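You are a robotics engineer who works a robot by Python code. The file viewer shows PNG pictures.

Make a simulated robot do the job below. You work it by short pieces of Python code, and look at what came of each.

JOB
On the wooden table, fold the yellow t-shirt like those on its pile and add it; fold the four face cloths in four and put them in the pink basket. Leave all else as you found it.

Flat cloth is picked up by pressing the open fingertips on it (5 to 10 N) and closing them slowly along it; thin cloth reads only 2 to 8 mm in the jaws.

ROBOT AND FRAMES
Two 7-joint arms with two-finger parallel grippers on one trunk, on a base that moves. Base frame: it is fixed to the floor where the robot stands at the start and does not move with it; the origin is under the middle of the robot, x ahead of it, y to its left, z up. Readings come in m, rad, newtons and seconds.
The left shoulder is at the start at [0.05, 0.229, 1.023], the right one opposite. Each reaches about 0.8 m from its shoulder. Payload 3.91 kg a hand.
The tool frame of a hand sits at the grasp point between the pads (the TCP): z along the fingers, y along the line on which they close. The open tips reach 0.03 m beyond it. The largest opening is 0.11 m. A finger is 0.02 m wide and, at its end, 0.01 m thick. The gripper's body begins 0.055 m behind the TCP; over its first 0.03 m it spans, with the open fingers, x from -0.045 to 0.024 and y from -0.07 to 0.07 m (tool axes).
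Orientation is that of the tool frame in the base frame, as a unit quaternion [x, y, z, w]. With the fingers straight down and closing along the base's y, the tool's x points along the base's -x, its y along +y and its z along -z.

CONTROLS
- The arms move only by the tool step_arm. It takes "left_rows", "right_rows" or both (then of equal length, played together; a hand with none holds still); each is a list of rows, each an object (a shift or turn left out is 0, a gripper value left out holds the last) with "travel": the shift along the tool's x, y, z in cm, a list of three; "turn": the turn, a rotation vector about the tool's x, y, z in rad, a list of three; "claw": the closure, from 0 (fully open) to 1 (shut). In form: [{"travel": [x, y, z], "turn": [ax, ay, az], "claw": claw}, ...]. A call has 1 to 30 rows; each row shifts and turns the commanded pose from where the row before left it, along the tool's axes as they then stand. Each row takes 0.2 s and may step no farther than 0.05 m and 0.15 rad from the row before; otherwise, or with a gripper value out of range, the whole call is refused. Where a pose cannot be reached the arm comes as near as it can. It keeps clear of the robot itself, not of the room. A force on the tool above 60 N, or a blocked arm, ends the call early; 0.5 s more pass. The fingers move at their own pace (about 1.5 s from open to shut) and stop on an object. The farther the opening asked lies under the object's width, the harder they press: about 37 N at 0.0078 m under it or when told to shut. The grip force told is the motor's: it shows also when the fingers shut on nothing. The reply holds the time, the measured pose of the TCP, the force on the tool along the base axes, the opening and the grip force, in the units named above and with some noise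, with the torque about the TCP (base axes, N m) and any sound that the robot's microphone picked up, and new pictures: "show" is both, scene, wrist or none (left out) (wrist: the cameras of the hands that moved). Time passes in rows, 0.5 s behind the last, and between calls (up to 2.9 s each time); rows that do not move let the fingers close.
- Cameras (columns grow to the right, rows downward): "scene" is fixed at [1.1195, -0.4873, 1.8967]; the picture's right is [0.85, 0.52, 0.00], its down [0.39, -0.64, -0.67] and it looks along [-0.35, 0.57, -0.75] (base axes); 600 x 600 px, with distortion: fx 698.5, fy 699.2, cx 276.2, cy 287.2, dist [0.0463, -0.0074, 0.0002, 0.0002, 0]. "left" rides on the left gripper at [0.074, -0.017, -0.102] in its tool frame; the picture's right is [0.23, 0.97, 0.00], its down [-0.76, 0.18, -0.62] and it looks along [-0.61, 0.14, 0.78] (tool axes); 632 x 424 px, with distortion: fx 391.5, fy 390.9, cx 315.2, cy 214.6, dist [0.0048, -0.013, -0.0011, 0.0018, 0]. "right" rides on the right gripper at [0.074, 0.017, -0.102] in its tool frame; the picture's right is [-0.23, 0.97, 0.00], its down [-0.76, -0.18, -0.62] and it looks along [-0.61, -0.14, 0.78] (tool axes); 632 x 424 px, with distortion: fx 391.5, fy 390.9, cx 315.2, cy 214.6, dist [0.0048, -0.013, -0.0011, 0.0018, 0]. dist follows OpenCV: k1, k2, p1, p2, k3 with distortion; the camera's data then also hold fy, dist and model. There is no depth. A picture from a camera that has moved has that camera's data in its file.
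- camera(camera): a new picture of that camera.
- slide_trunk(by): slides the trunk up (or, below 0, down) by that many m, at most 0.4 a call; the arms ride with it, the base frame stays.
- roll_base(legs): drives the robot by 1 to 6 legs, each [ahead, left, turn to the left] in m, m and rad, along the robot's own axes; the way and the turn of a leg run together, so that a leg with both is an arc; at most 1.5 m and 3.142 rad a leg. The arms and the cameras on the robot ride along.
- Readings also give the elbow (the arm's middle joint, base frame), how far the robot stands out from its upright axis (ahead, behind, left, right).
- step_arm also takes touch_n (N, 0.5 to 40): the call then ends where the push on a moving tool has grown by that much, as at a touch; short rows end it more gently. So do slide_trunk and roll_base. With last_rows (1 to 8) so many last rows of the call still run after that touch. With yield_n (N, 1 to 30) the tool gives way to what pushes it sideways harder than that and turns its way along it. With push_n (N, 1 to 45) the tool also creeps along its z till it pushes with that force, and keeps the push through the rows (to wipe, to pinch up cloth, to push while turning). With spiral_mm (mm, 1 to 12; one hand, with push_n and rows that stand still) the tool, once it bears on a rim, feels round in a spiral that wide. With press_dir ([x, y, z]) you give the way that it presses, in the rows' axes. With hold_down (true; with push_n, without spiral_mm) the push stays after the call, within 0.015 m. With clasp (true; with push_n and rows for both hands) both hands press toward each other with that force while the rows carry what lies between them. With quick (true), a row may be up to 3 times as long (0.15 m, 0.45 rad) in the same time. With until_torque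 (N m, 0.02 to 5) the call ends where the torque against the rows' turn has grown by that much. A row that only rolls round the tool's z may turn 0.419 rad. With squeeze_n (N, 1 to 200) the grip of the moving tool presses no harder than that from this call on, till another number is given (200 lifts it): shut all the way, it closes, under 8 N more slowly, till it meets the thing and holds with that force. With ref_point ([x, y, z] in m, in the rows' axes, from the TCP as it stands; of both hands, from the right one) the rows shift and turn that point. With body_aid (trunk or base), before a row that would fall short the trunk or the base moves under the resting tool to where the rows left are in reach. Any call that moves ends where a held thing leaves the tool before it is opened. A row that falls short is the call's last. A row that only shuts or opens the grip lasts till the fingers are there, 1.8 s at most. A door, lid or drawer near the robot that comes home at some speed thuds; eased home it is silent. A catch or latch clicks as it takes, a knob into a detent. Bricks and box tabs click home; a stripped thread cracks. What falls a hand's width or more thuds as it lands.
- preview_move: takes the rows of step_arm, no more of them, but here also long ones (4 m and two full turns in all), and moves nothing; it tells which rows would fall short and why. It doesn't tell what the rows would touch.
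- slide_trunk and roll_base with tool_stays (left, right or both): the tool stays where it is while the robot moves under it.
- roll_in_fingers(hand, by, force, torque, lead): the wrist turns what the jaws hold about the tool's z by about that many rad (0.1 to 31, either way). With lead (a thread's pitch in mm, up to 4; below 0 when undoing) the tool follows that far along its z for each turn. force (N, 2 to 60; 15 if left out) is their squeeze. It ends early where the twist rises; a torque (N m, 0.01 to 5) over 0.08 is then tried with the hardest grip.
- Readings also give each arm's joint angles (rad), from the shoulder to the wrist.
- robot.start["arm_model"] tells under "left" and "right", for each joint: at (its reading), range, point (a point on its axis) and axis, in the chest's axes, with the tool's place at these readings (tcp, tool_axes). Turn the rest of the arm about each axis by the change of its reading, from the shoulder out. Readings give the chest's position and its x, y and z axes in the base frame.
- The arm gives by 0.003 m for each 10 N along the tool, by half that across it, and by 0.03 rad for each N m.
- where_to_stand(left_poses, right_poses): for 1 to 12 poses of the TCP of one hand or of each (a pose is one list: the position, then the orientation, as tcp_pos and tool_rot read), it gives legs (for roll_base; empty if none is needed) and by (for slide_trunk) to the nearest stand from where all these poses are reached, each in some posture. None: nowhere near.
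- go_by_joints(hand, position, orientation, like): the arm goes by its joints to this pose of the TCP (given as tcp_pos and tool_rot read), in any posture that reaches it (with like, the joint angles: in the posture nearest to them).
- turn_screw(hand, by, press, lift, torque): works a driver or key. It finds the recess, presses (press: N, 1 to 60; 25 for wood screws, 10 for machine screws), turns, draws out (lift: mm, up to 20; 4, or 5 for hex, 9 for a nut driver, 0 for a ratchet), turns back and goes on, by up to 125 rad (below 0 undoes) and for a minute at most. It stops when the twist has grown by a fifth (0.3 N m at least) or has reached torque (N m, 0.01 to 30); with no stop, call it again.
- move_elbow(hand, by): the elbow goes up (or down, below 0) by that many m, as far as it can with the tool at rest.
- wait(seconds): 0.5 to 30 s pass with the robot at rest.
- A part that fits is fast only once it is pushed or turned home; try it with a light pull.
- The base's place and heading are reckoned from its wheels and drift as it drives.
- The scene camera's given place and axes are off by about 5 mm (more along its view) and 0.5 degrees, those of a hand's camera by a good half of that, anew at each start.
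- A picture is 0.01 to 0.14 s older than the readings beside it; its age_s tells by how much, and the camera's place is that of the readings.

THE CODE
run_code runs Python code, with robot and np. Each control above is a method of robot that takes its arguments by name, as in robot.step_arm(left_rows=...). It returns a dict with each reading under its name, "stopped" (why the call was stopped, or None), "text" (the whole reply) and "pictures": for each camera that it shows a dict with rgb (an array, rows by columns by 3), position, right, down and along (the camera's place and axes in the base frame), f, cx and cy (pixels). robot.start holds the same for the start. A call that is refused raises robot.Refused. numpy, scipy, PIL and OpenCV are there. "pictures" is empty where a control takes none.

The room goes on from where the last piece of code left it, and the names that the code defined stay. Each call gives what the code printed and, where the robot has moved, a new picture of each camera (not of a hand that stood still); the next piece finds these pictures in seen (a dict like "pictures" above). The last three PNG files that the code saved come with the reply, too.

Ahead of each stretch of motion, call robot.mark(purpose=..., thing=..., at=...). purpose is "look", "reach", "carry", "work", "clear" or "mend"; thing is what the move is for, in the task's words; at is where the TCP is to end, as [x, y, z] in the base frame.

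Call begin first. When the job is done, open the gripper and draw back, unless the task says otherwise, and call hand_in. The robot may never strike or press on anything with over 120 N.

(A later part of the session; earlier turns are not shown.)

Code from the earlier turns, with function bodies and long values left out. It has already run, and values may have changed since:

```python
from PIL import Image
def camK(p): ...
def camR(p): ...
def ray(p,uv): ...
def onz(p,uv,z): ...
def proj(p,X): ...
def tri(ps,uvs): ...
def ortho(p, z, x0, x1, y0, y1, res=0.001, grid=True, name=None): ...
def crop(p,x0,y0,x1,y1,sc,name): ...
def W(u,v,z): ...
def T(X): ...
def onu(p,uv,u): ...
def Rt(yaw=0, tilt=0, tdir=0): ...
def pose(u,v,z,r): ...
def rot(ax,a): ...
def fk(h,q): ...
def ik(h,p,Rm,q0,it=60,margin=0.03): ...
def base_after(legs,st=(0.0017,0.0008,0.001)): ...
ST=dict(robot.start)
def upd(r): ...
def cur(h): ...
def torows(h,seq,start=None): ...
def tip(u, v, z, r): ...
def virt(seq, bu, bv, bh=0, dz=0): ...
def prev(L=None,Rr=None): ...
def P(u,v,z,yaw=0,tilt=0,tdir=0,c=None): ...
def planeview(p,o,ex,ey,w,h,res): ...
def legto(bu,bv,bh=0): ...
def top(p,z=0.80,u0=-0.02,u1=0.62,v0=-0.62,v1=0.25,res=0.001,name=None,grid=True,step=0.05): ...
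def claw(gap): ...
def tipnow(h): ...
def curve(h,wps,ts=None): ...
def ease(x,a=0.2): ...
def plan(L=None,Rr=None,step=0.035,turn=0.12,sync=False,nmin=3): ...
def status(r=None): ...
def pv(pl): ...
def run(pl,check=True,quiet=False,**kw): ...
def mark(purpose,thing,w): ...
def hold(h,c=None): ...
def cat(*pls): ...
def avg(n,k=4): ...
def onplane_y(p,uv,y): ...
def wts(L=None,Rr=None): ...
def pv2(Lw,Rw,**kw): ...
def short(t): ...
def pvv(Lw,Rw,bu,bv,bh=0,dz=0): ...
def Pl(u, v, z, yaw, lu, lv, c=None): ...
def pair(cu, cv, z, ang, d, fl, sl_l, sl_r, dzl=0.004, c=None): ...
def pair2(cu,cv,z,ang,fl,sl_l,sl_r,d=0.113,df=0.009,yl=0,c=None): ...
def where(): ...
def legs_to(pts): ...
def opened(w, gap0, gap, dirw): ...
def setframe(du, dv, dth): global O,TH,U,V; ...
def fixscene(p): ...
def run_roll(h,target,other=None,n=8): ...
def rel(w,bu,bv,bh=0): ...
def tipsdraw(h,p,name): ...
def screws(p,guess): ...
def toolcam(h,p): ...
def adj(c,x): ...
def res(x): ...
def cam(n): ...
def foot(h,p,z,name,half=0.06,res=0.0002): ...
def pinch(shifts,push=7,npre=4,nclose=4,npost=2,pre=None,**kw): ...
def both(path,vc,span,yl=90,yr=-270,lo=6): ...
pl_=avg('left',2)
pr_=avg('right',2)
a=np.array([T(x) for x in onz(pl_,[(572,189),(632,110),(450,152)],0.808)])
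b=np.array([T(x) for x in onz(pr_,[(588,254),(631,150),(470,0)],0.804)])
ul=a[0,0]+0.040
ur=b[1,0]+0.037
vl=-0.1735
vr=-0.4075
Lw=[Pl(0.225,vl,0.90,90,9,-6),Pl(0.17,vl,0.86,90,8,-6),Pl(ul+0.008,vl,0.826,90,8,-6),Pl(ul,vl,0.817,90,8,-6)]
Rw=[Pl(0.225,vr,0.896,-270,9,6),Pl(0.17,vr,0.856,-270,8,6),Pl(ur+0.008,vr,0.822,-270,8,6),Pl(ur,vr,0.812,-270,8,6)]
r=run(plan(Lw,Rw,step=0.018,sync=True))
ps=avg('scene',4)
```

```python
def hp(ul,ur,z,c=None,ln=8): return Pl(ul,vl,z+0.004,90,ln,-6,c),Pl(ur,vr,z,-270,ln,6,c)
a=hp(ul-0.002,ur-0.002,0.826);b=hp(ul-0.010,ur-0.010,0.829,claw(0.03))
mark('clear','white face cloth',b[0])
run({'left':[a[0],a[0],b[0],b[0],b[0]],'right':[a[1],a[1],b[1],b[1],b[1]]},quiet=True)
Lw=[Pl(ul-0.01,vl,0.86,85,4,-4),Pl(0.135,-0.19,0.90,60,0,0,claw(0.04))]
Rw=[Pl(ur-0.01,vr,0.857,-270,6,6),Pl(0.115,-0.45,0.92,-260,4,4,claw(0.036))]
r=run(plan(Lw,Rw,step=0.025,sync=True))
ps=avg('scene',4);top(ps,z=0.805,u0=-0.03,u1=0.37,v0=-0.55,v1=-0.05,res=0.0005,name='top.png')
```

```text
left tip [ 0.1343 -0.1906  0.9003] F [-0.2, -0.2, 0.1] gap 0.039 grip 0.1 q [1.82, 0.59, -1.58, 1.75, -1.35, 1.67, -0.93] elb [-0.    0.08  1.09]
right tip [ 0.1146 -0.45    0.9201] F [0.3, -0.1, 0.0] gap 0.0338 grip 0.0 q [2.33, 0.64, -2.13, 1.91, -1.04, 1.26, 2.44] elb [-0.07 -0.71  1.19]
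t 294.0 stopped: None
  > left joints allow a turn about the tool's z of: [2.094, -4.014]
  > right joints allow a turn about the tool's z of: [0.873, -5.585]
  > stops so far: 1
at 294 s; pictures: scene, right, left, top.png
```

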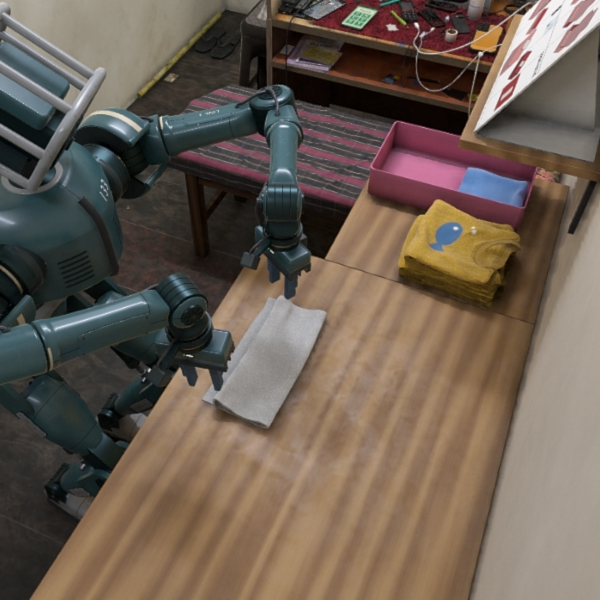

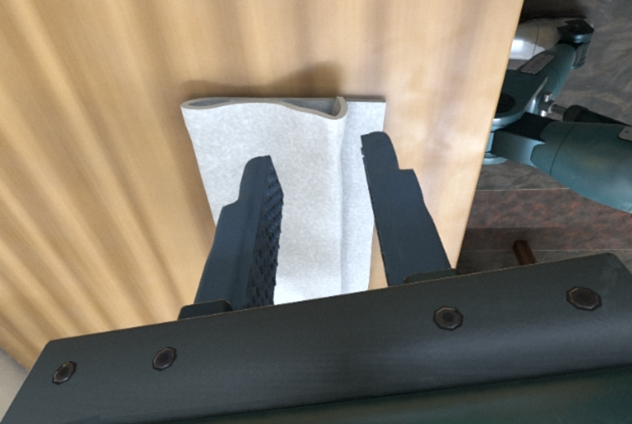

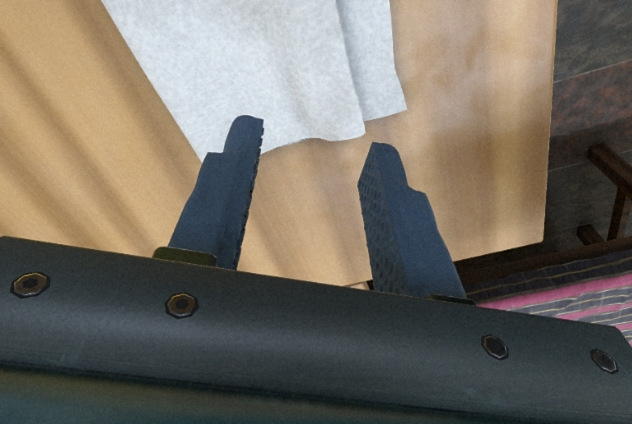

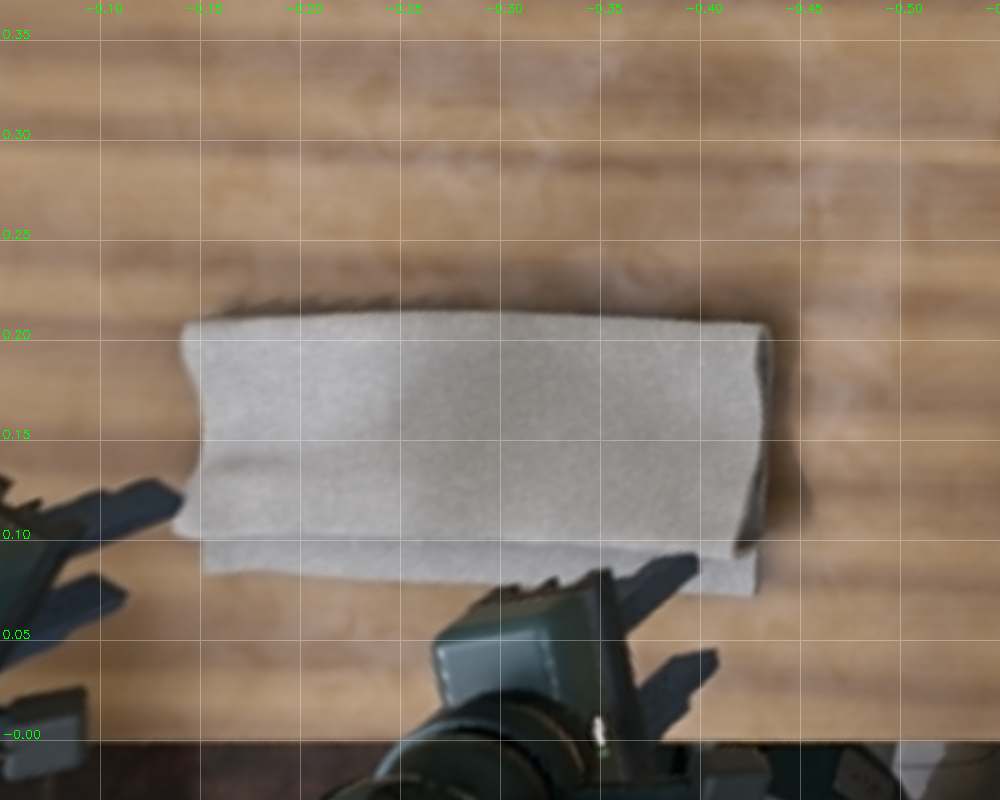

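```python
pl_=avg('left',3);pr_=avg('right',3)
crop(pr_,260,70,400,150,8,'r.png');crop(pl_,270,60,430,170,7,'l.png');crop(ps,190,375,290,440,11,'c.png')
for nm,px in [('foot',(341,99)),('bend',(343,115)),('apex',(332,118)),('lowc',(385,101))]:
    print(nm,[np.round(T(onz(pr_,[px],z)[0]),3) for z in (0.805,0.815,0.825)])
for nm,px in [('top c',(365,135)),('low c',(406,109))]:
    print(nm,[np.round(T(onz(pl_,[px],z)[0]),3) for z in (0.809,0.82,0.83)])
```

```text
foot [array([ 0.108, -0.42 ,  0.805]), array([ 0.107, -0.425,  0.815]), array([ 0.107, -0.43 ,  0.825])]
bend [array([ 0.107, -0.408,  0.805]), array([ 0.106, -0.414,  0.815]), array([ 0.106, -0.419,  0.825])]
apex [array([ 0.114, -0.407,  0.805]), array([ 0.114, -0.412,  0.815]), array([ 0.113, -0.418,  0.825])]
lowc [array([ 0.079, -0.418,  0.805]), array([ 0.08 , -0.423,  0.815]), array([ 0.081, -0.428,  0.825])]
top c [array([ 0.115, -0.143,  0.809]), array([ 0.115, -0.149,  0.82 ]), array([ 0.115, -0.155,  0.83 ])]
low c [array([ 0.088, -0.153,  0.809]), array([ 0.089, -0.158,  0.82 ]), array([ 0.09 , -0.163,  0.83 ])]
at 294 s; pictures: r.png, l.png, c.png
```

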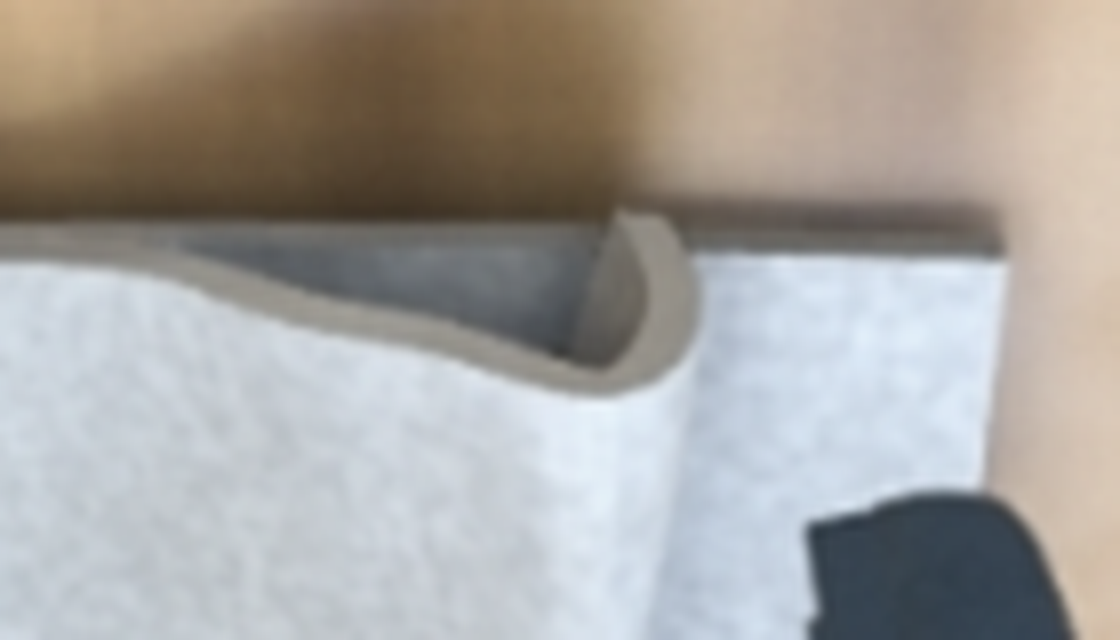

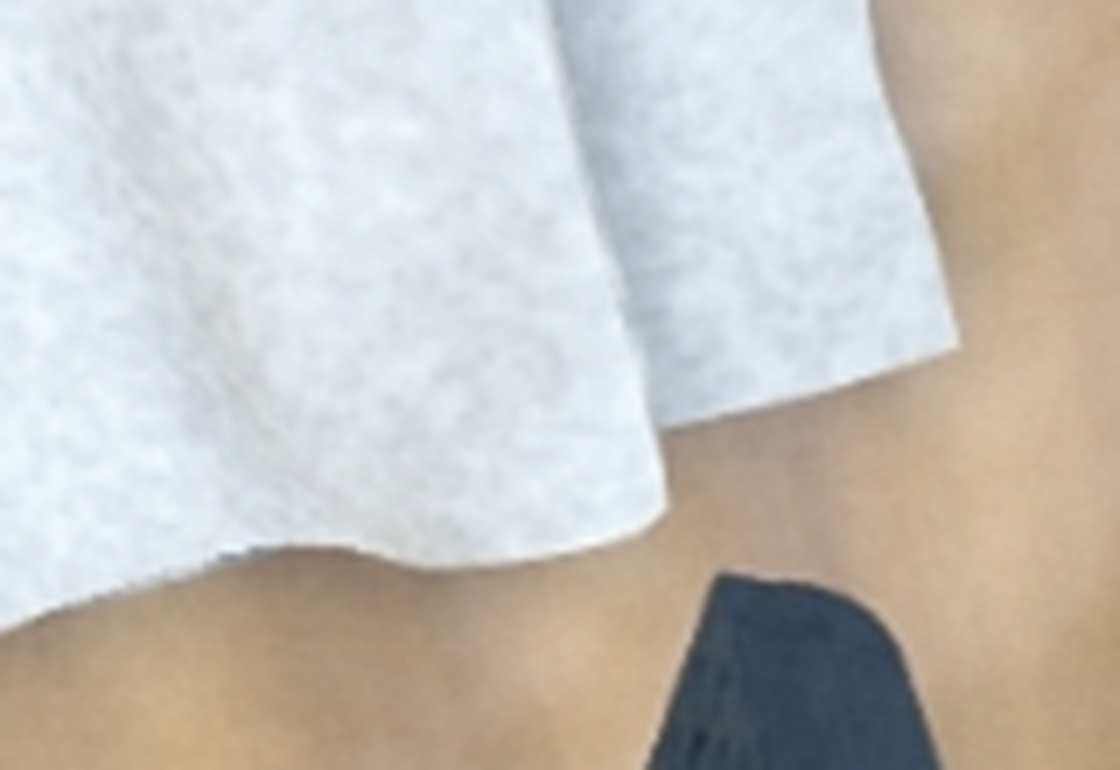

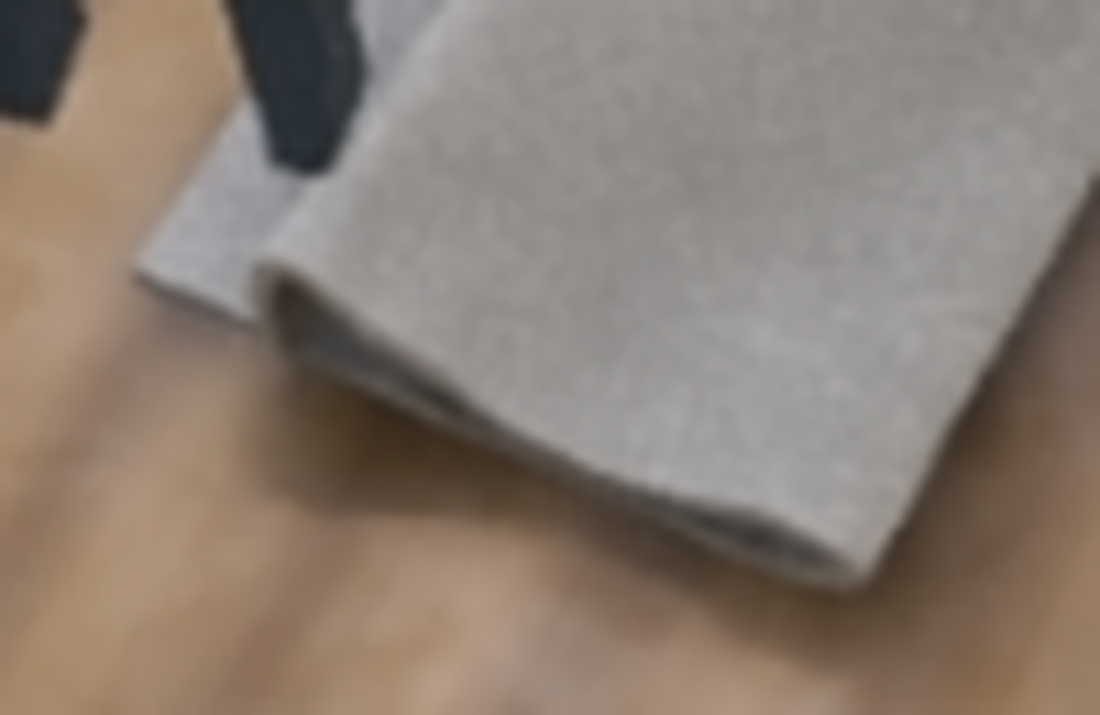

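```python
Lw=[P(0.137,-0.25,0.875,25,0),P(0.138,-0.288,0.84,1,0),P(0.140,-0.291,0.8135,-1,0),P(0.160,-0.291,0.8125,-1,0)]
Rw=[Pl(0.11,-0.52,0.95,-240,3,2),Pl(0.11,-0.56,0.97,-222,3,0),Pl(0.11,-0.575,0.975,-216,3,0),Pl(0.11,-0.58,0.975,-215,3,0)]
mark('reach','white face cloth',Lw[-1])
r=run(plan(Lw,Rw,step=0.025,turn=0.14,sync=True))
ps=avg('scene',4);top(ps,z=0.805,u0=-0.03,u1=0.37,v0=-0.55,v1=-0.05,res=0.0005,name='top.png')
```

```text
left tip [ 0.1596 -0.2912  0.814 ] F [-1.2, -0.7, 3.1] gap 0.0389 grip 0.0 q [1.64, 0.27, -1.62, 1.51, -1.5, 1.54, -1.93] elb [ 0.04 -0.02  1.04]
right tip [ 0.1102 -0.5796  0.9748] F [0.4, 0.0, -0.1] gap 0.0338 grip 0.1 q [2.41, 0.95, -2.08, 1.84, -1.11, 1.61, 1.4] elb [-0.12 -0.78  1.16]
t 297.3 stopped: None
  > left joints allow a turn about the tool's z of: [1.047, -4.887]
  > right joints allow a turn about the tool's z of: [1.745, -4.363]
  > stops so far: 1
at 297 s; pictures: scene, right, left, top.png
```

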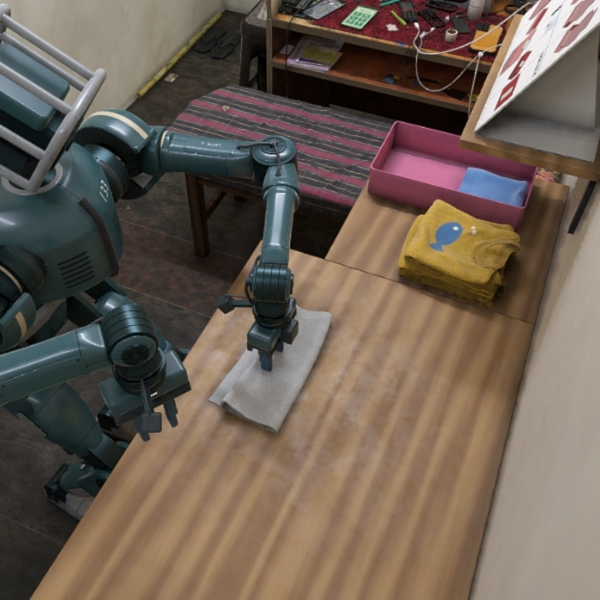

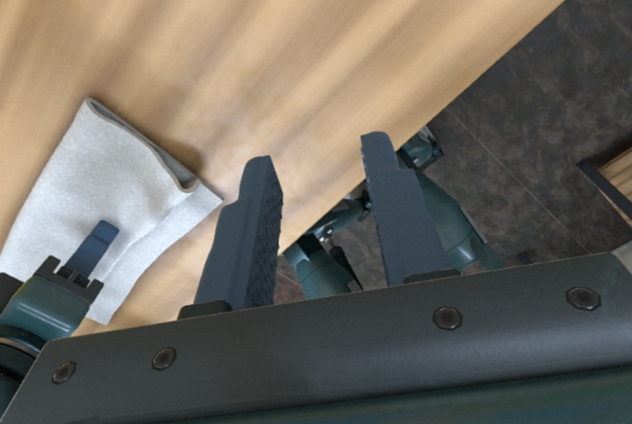

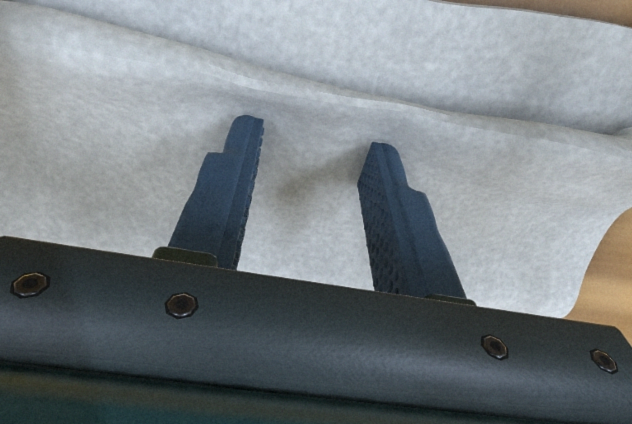

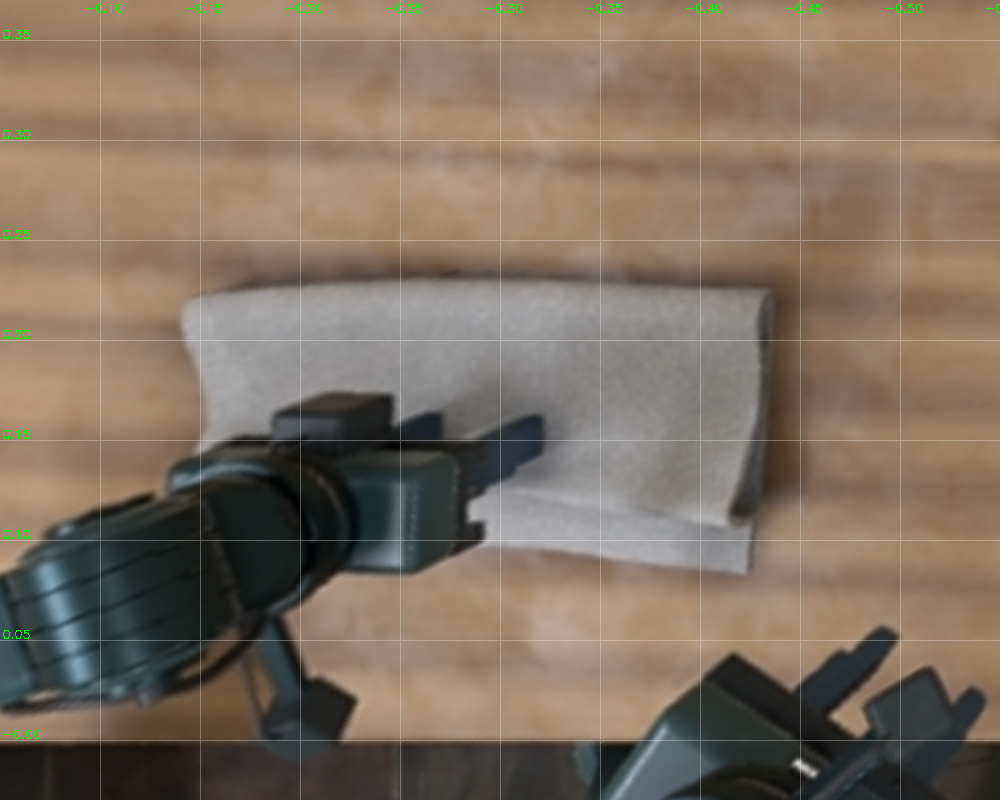

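```python
Lw=[P(0.162,-0.291,0.828,-1,0),P(0.178,-0.291,0.84,-1,0)]
mark('mend','white face cloth',Lw[-1])
r=run(plan(Lw,None,step=0.015))
pl_=avg('left',3);pr_=avg('right',3);ps=avg('scene',4)
crop(pr_,0,80,260,340,4,'r.png');Image.fromarray(pl_['rgb']).resize((1264,848),Image.LANCZOS).save('l.png');crop(ps,190,290,350,450,7,'c.png')
```

```text
left tip [ 0.1787 -0.2906  0.839 ] F [0.0, -0.2, 0.0] gap 0.039 grip 0.1 q [1.68, 0.25, -1.6, 1.41, -1.47, 1.59, -2.0] elb [ 0.04 -0.02  1.05]
right tip [ 0.1104 -0.5795  0.9747] F [0.4, -0.2, 0.1] gap 0.0338 grip 0.1 q [2.41, 0.95, -2.08, 1.84, -1.11, 1.61, 1.4] elb [-0.12 -0.78  1.16]
t 298.4 stopped: None
  > left joints allow a turn about the tool's z of: [0.873, -5.061]
  > stops so far: 1
at 298 s; pictures: scene, left, r.png, l.png, c.png
```

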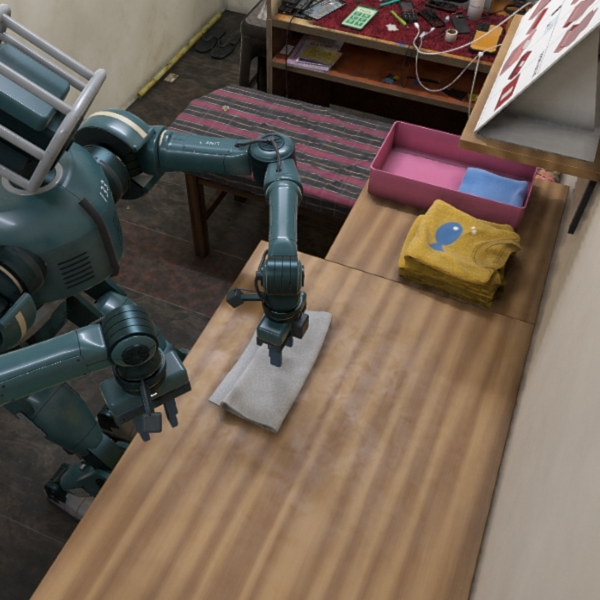

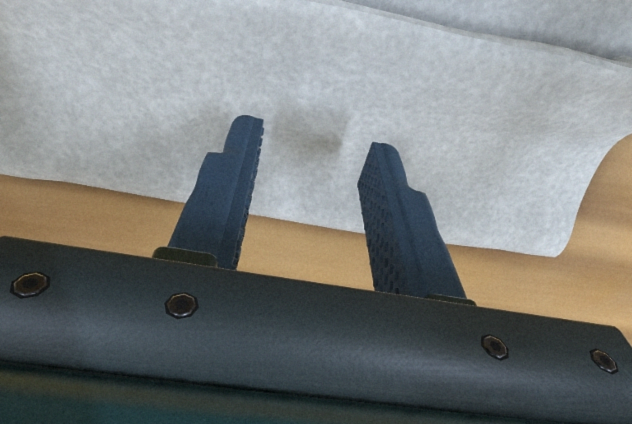

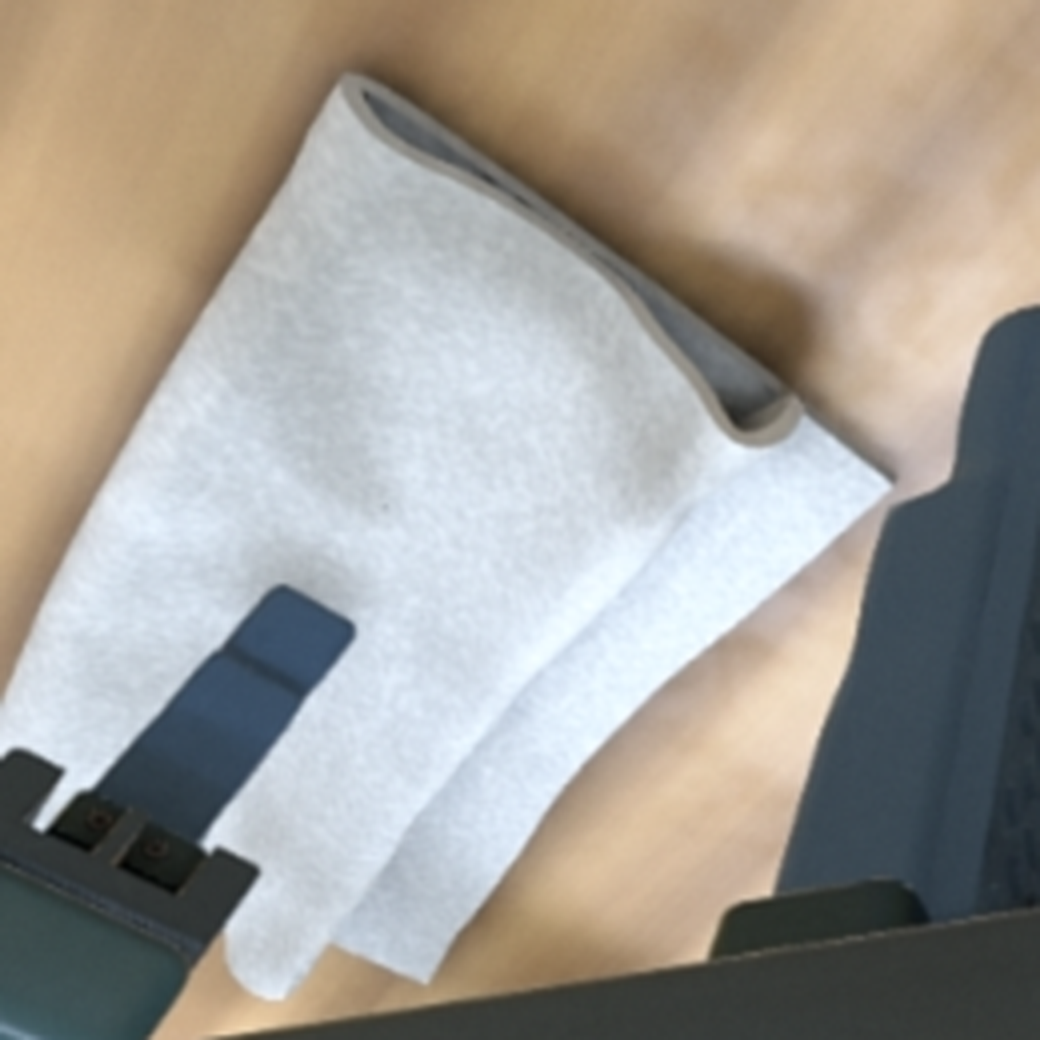

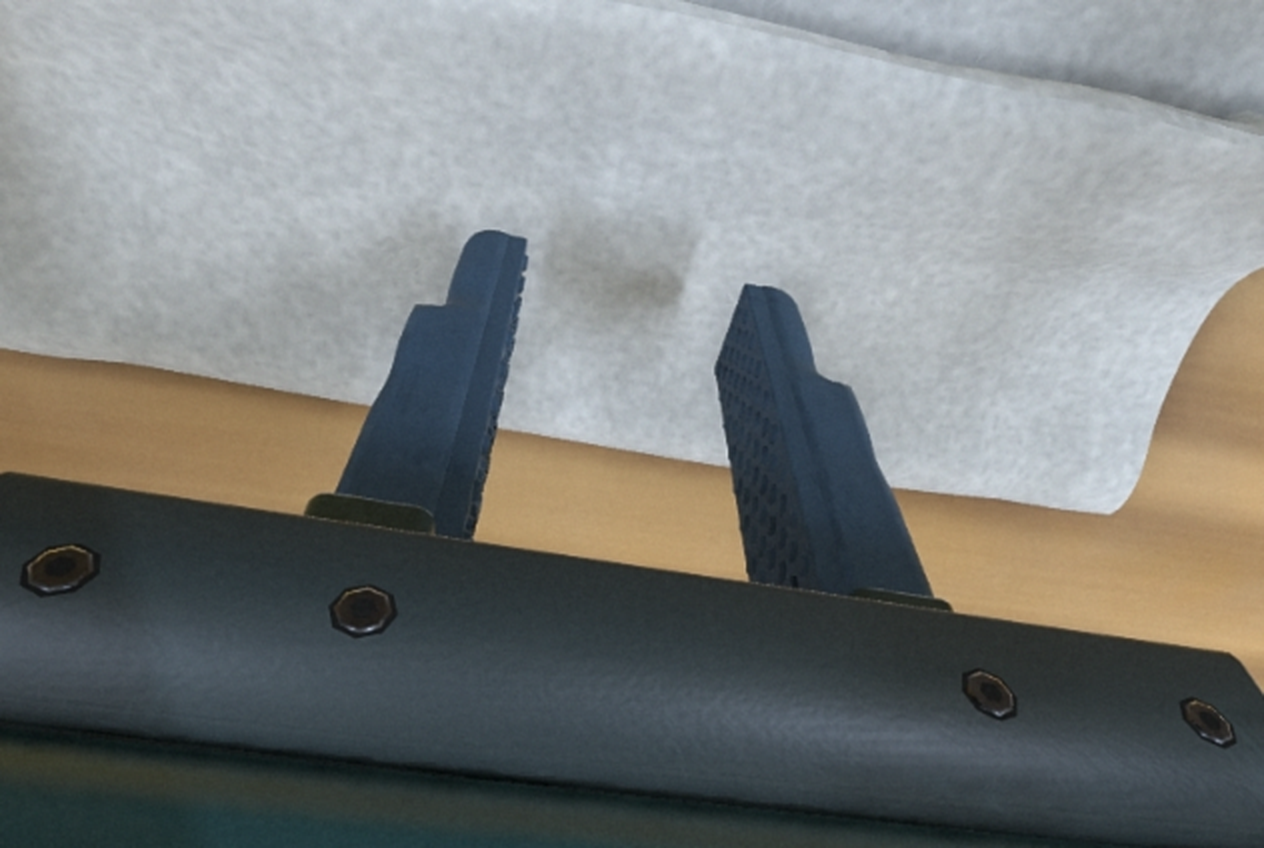

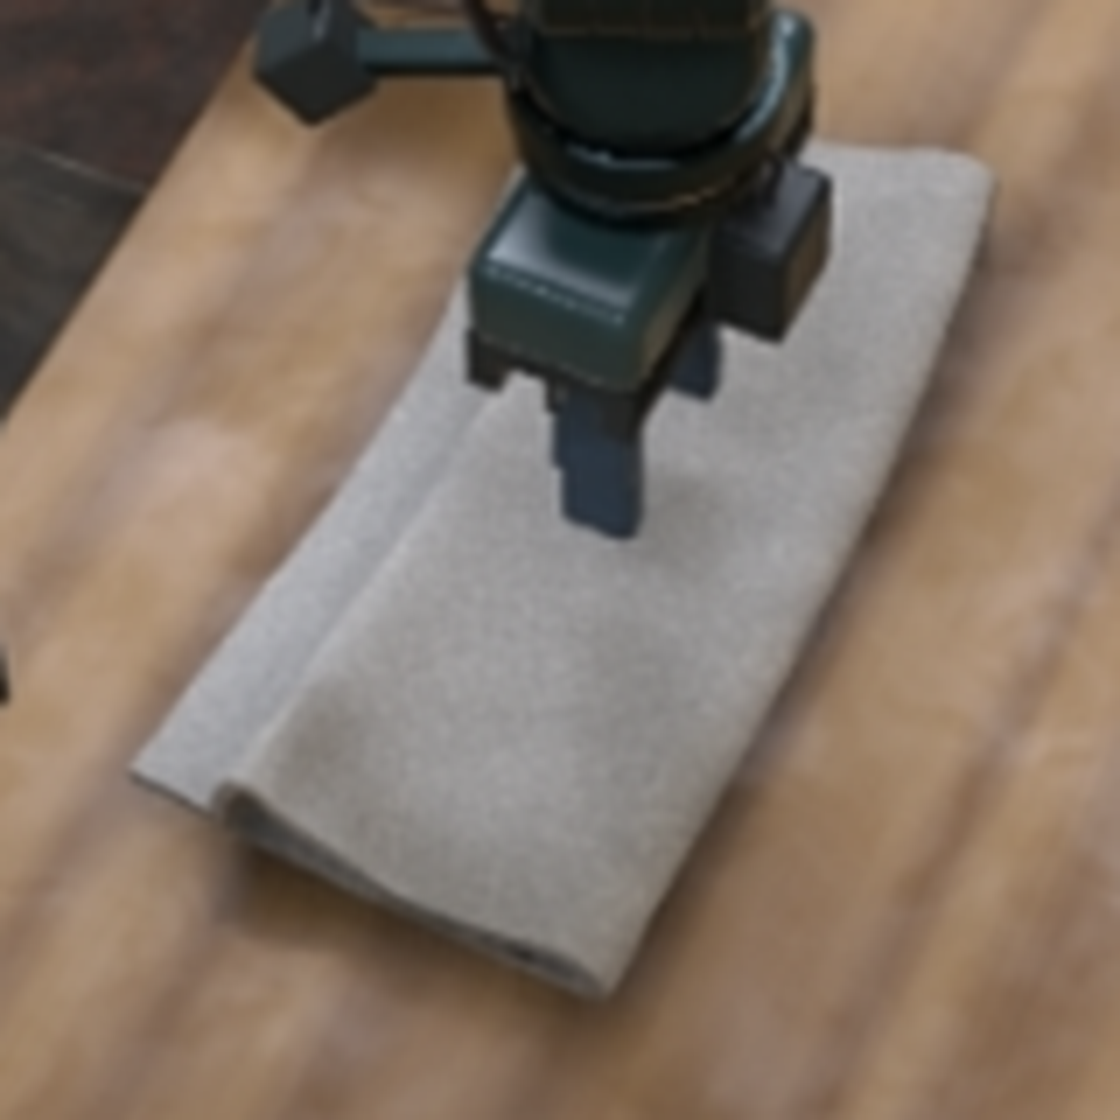

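```python
Lg=P(0.175,-0.291,0.818,-1,0)
mark('reach','white face cloth',Lg)
run(plan([Lg],None,step=0.015),quiet=True)
r=pinch({'left':(0,0)},push=7,npre=4,nclose=4,npost=3)
assert ST['left_finger_gap']>0.005
Lw=[P(0.175,-0.291,0.90,-1,0),P(0.172,-0.288,0.97,2,0),P(0.16,-0.26,1.02,20,3)]
mark('work','white face cloth',Lw[-1])
r=run(plan(Lw,None,step=0.022))
ps=avg('scene',3);crop(ps,170,220,350,420,5,'c.png')
Image.fromarray(cam('right')['rgb']).save('r.png')
```

```text
left tip [ 0.1749 -0.2918  0.8112] F [-0.9, -1.8, 8.2] gap 0.004 grip 37.2 q [1.63, 0.26, -1.62, 1.45, -1.51, 1.53, -1.97] elb [ 0.04 -0.02  1.04]
right tip [ 0.11   -0.5797  0.9749] F [0.3, -0.3, 0.1] gap 0.0338 grip 0.1 q [2.41, 0.95, -2.08, 1.84, -1.11, 1.61, 1.4] elb [-0.12 -0.78  1.16]
t 303.1 stopped: None
  > left joints allow a turn about the tool's z of: [0.873, -4.887]
  > stops so far: 1
Traceback (most recent call last):
  File "code126", line 5, in <module>
    assert ST['left_finger_gap']>0.005
           ^^^^^^^^^^^^^^^^^^^^^^^^^^^
AssertionError
at 303 s; pictures: scene, left
```

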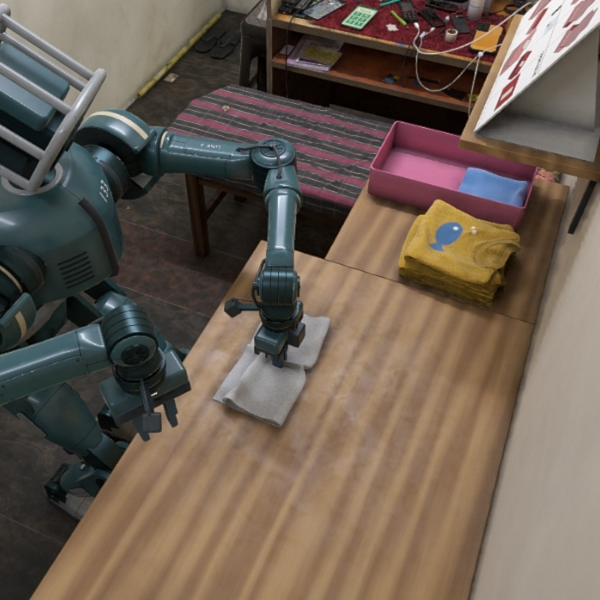

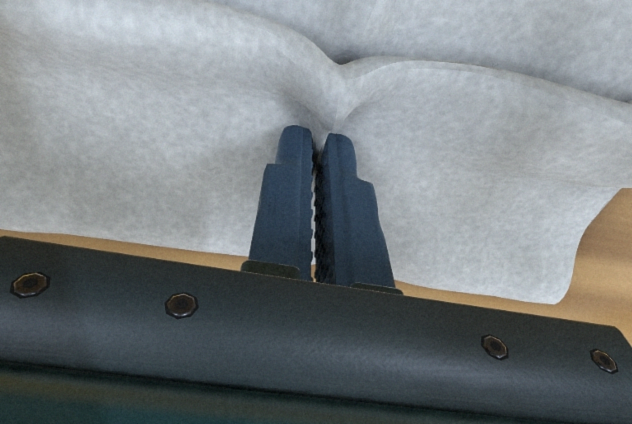

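```python
pl_=avg('left',3);pr_=avg('right',3);ps=avg('scene',4)
crop(pr_,0,80,260,340,4,'r.png');crop(pl_,200,0,480,260,4,'l.png');crop(ps,190,290,350,450,7,'c.png')
```

```text
at 303 s; pictures: r.png, l.png, c.png
```

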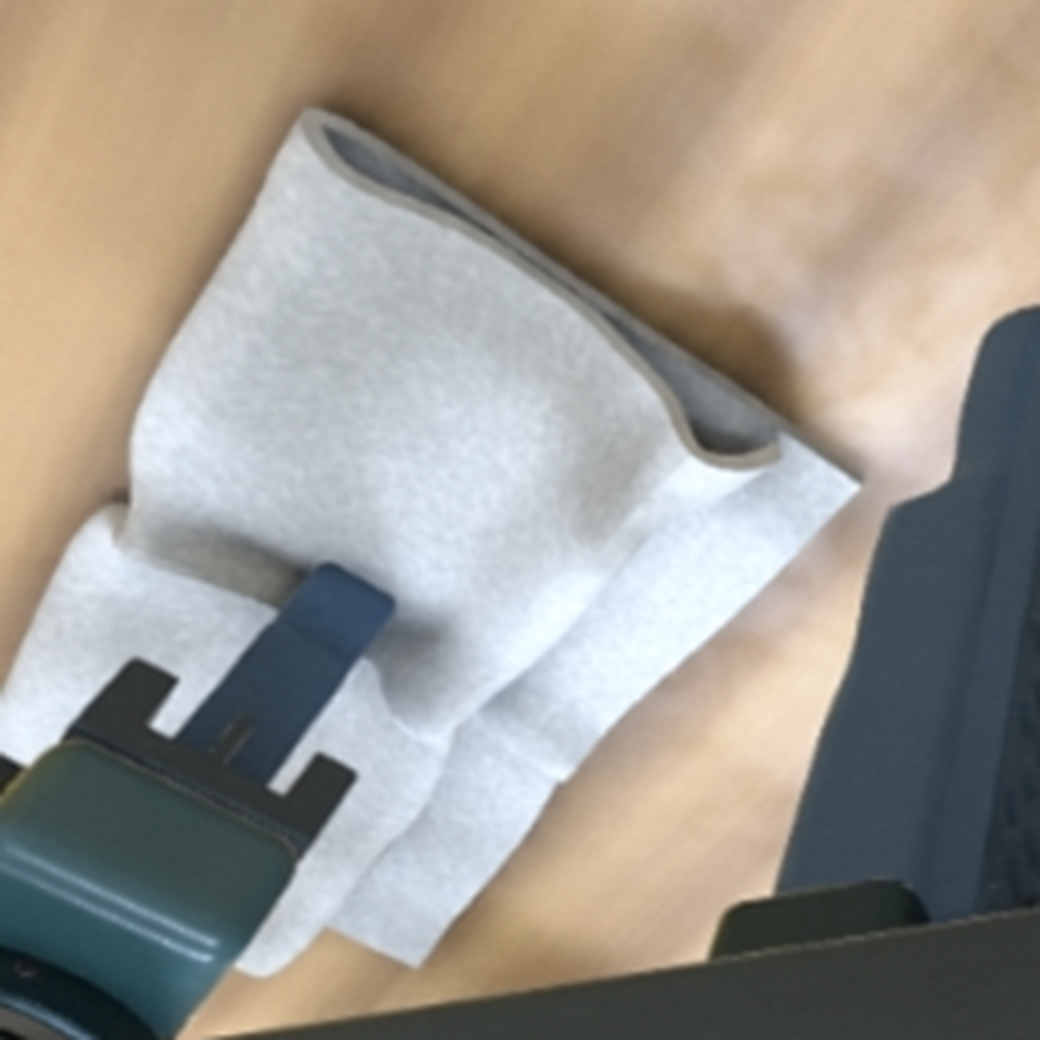

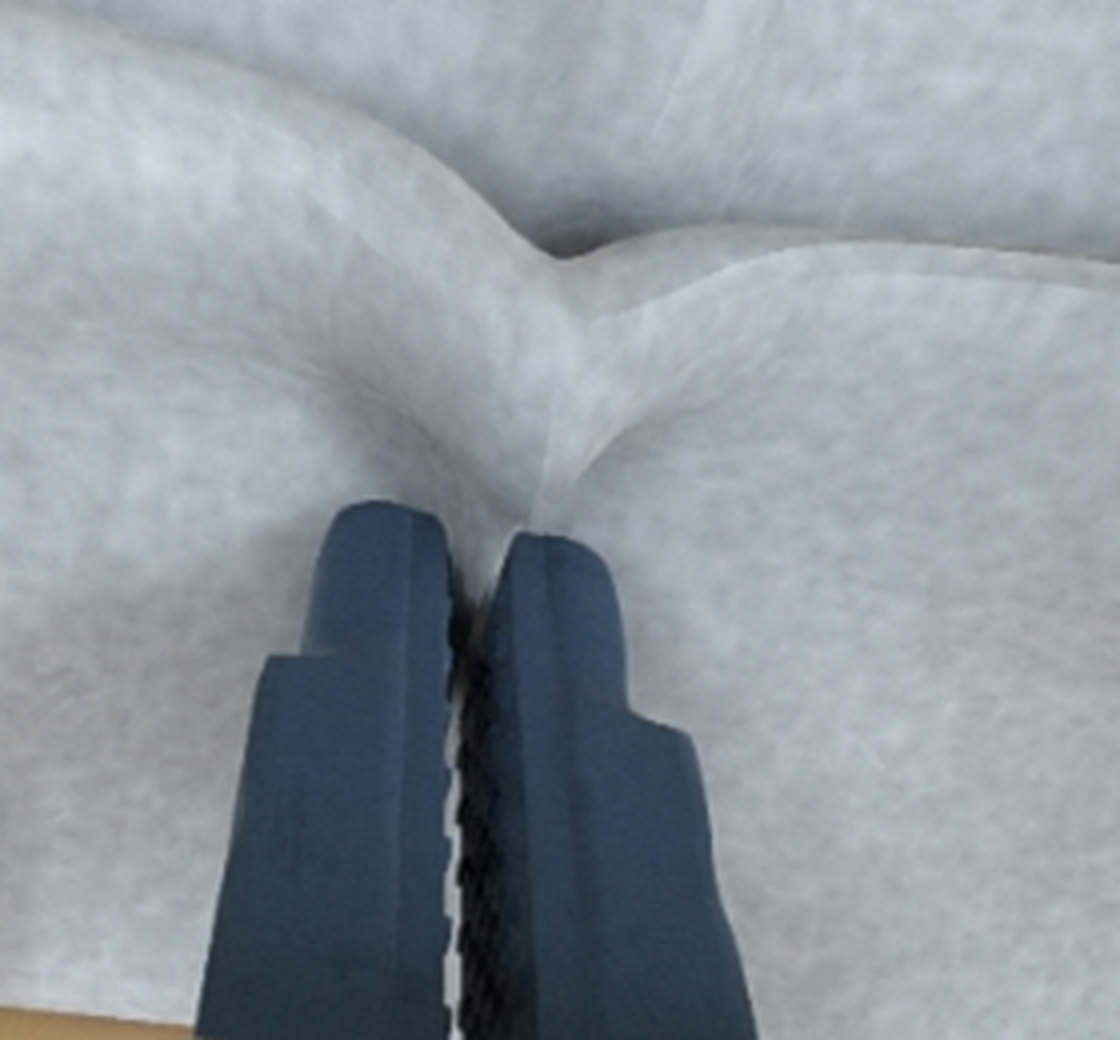

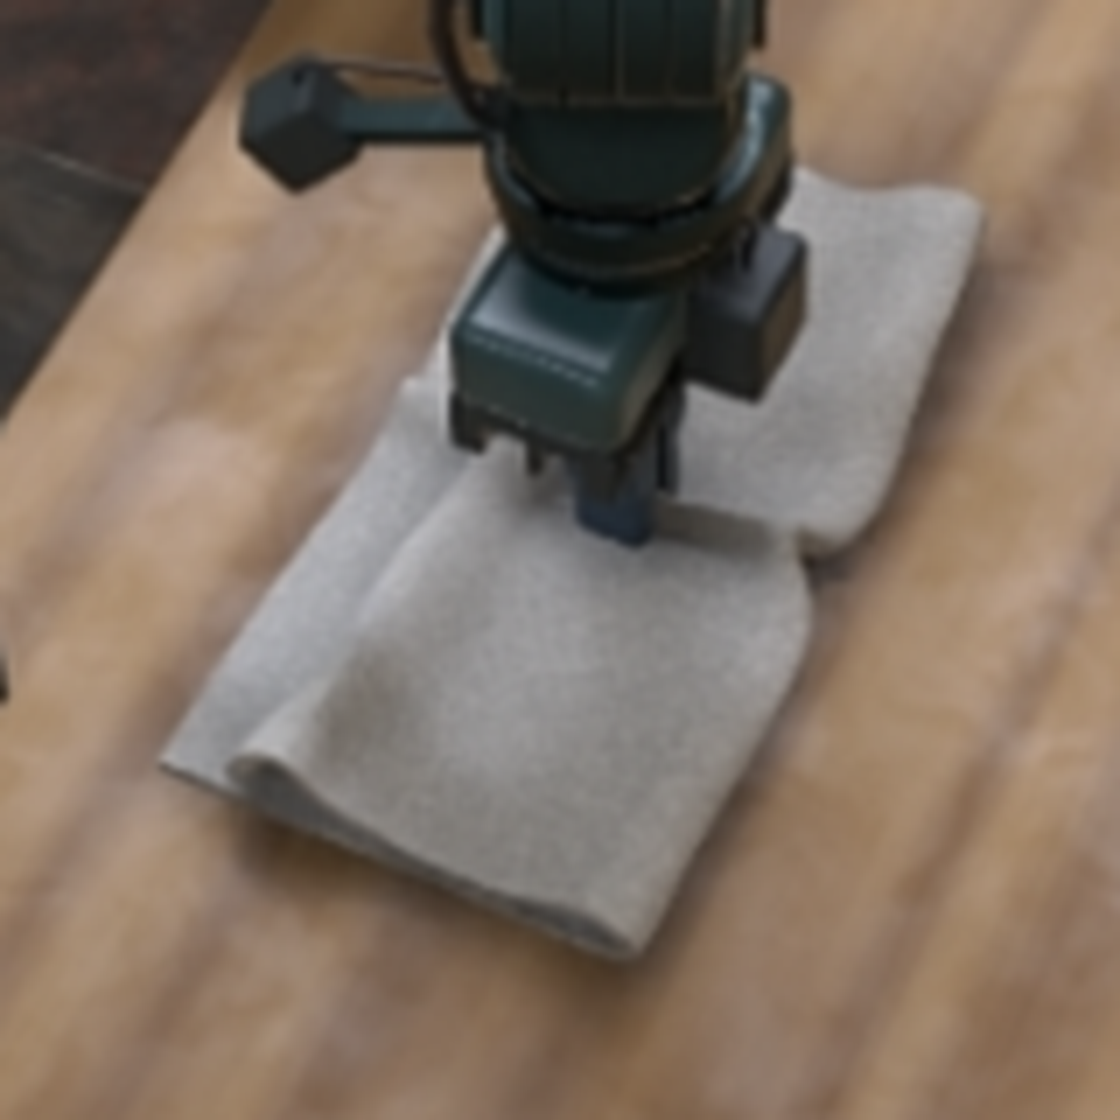

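```python
Lw=[P(0.177,-0.291,0.835,-1,0),P(0.182,-0.291,0.852,-1,0)]
mark('mend','white face cloth',Lw[-1])
r=run(plan(Lw,None,step=0.015))
pl_=avg('left',3);pr_=avg('right',3);ps=avg('scene',4)
crop(pr_,0,80,260,340,4,'r.png');crop(ps,190,290,350,450,7,'c.png')
```

```text
left tip [ 0.182  -0.2894  0.8486] F [-0.2, -0.3, -0.1] gap 0.0038 grip 37.0 q [1.69, 0.25, -1.58, 1.4, -1.46, 1.6, -2.01] elb [ 0.04 -0.02  1.06]
right tip [ 0.1105 -0.5795  0.9748] F [0.3, 0.0, 0.2] gap 0.0338 grip 0.0 q [2.41, 0.95, -2.08, 1.84, -1.11, 1.61, 1.4] elb [-0.12 -0.78  1.16]
t 304.2 stopped: None
  > left joints allow a turn about the tool's z of: [0.873, -5.061]
  > stops so far: 1
at 304 s; pictures: scene, left, r.png, c.png
```

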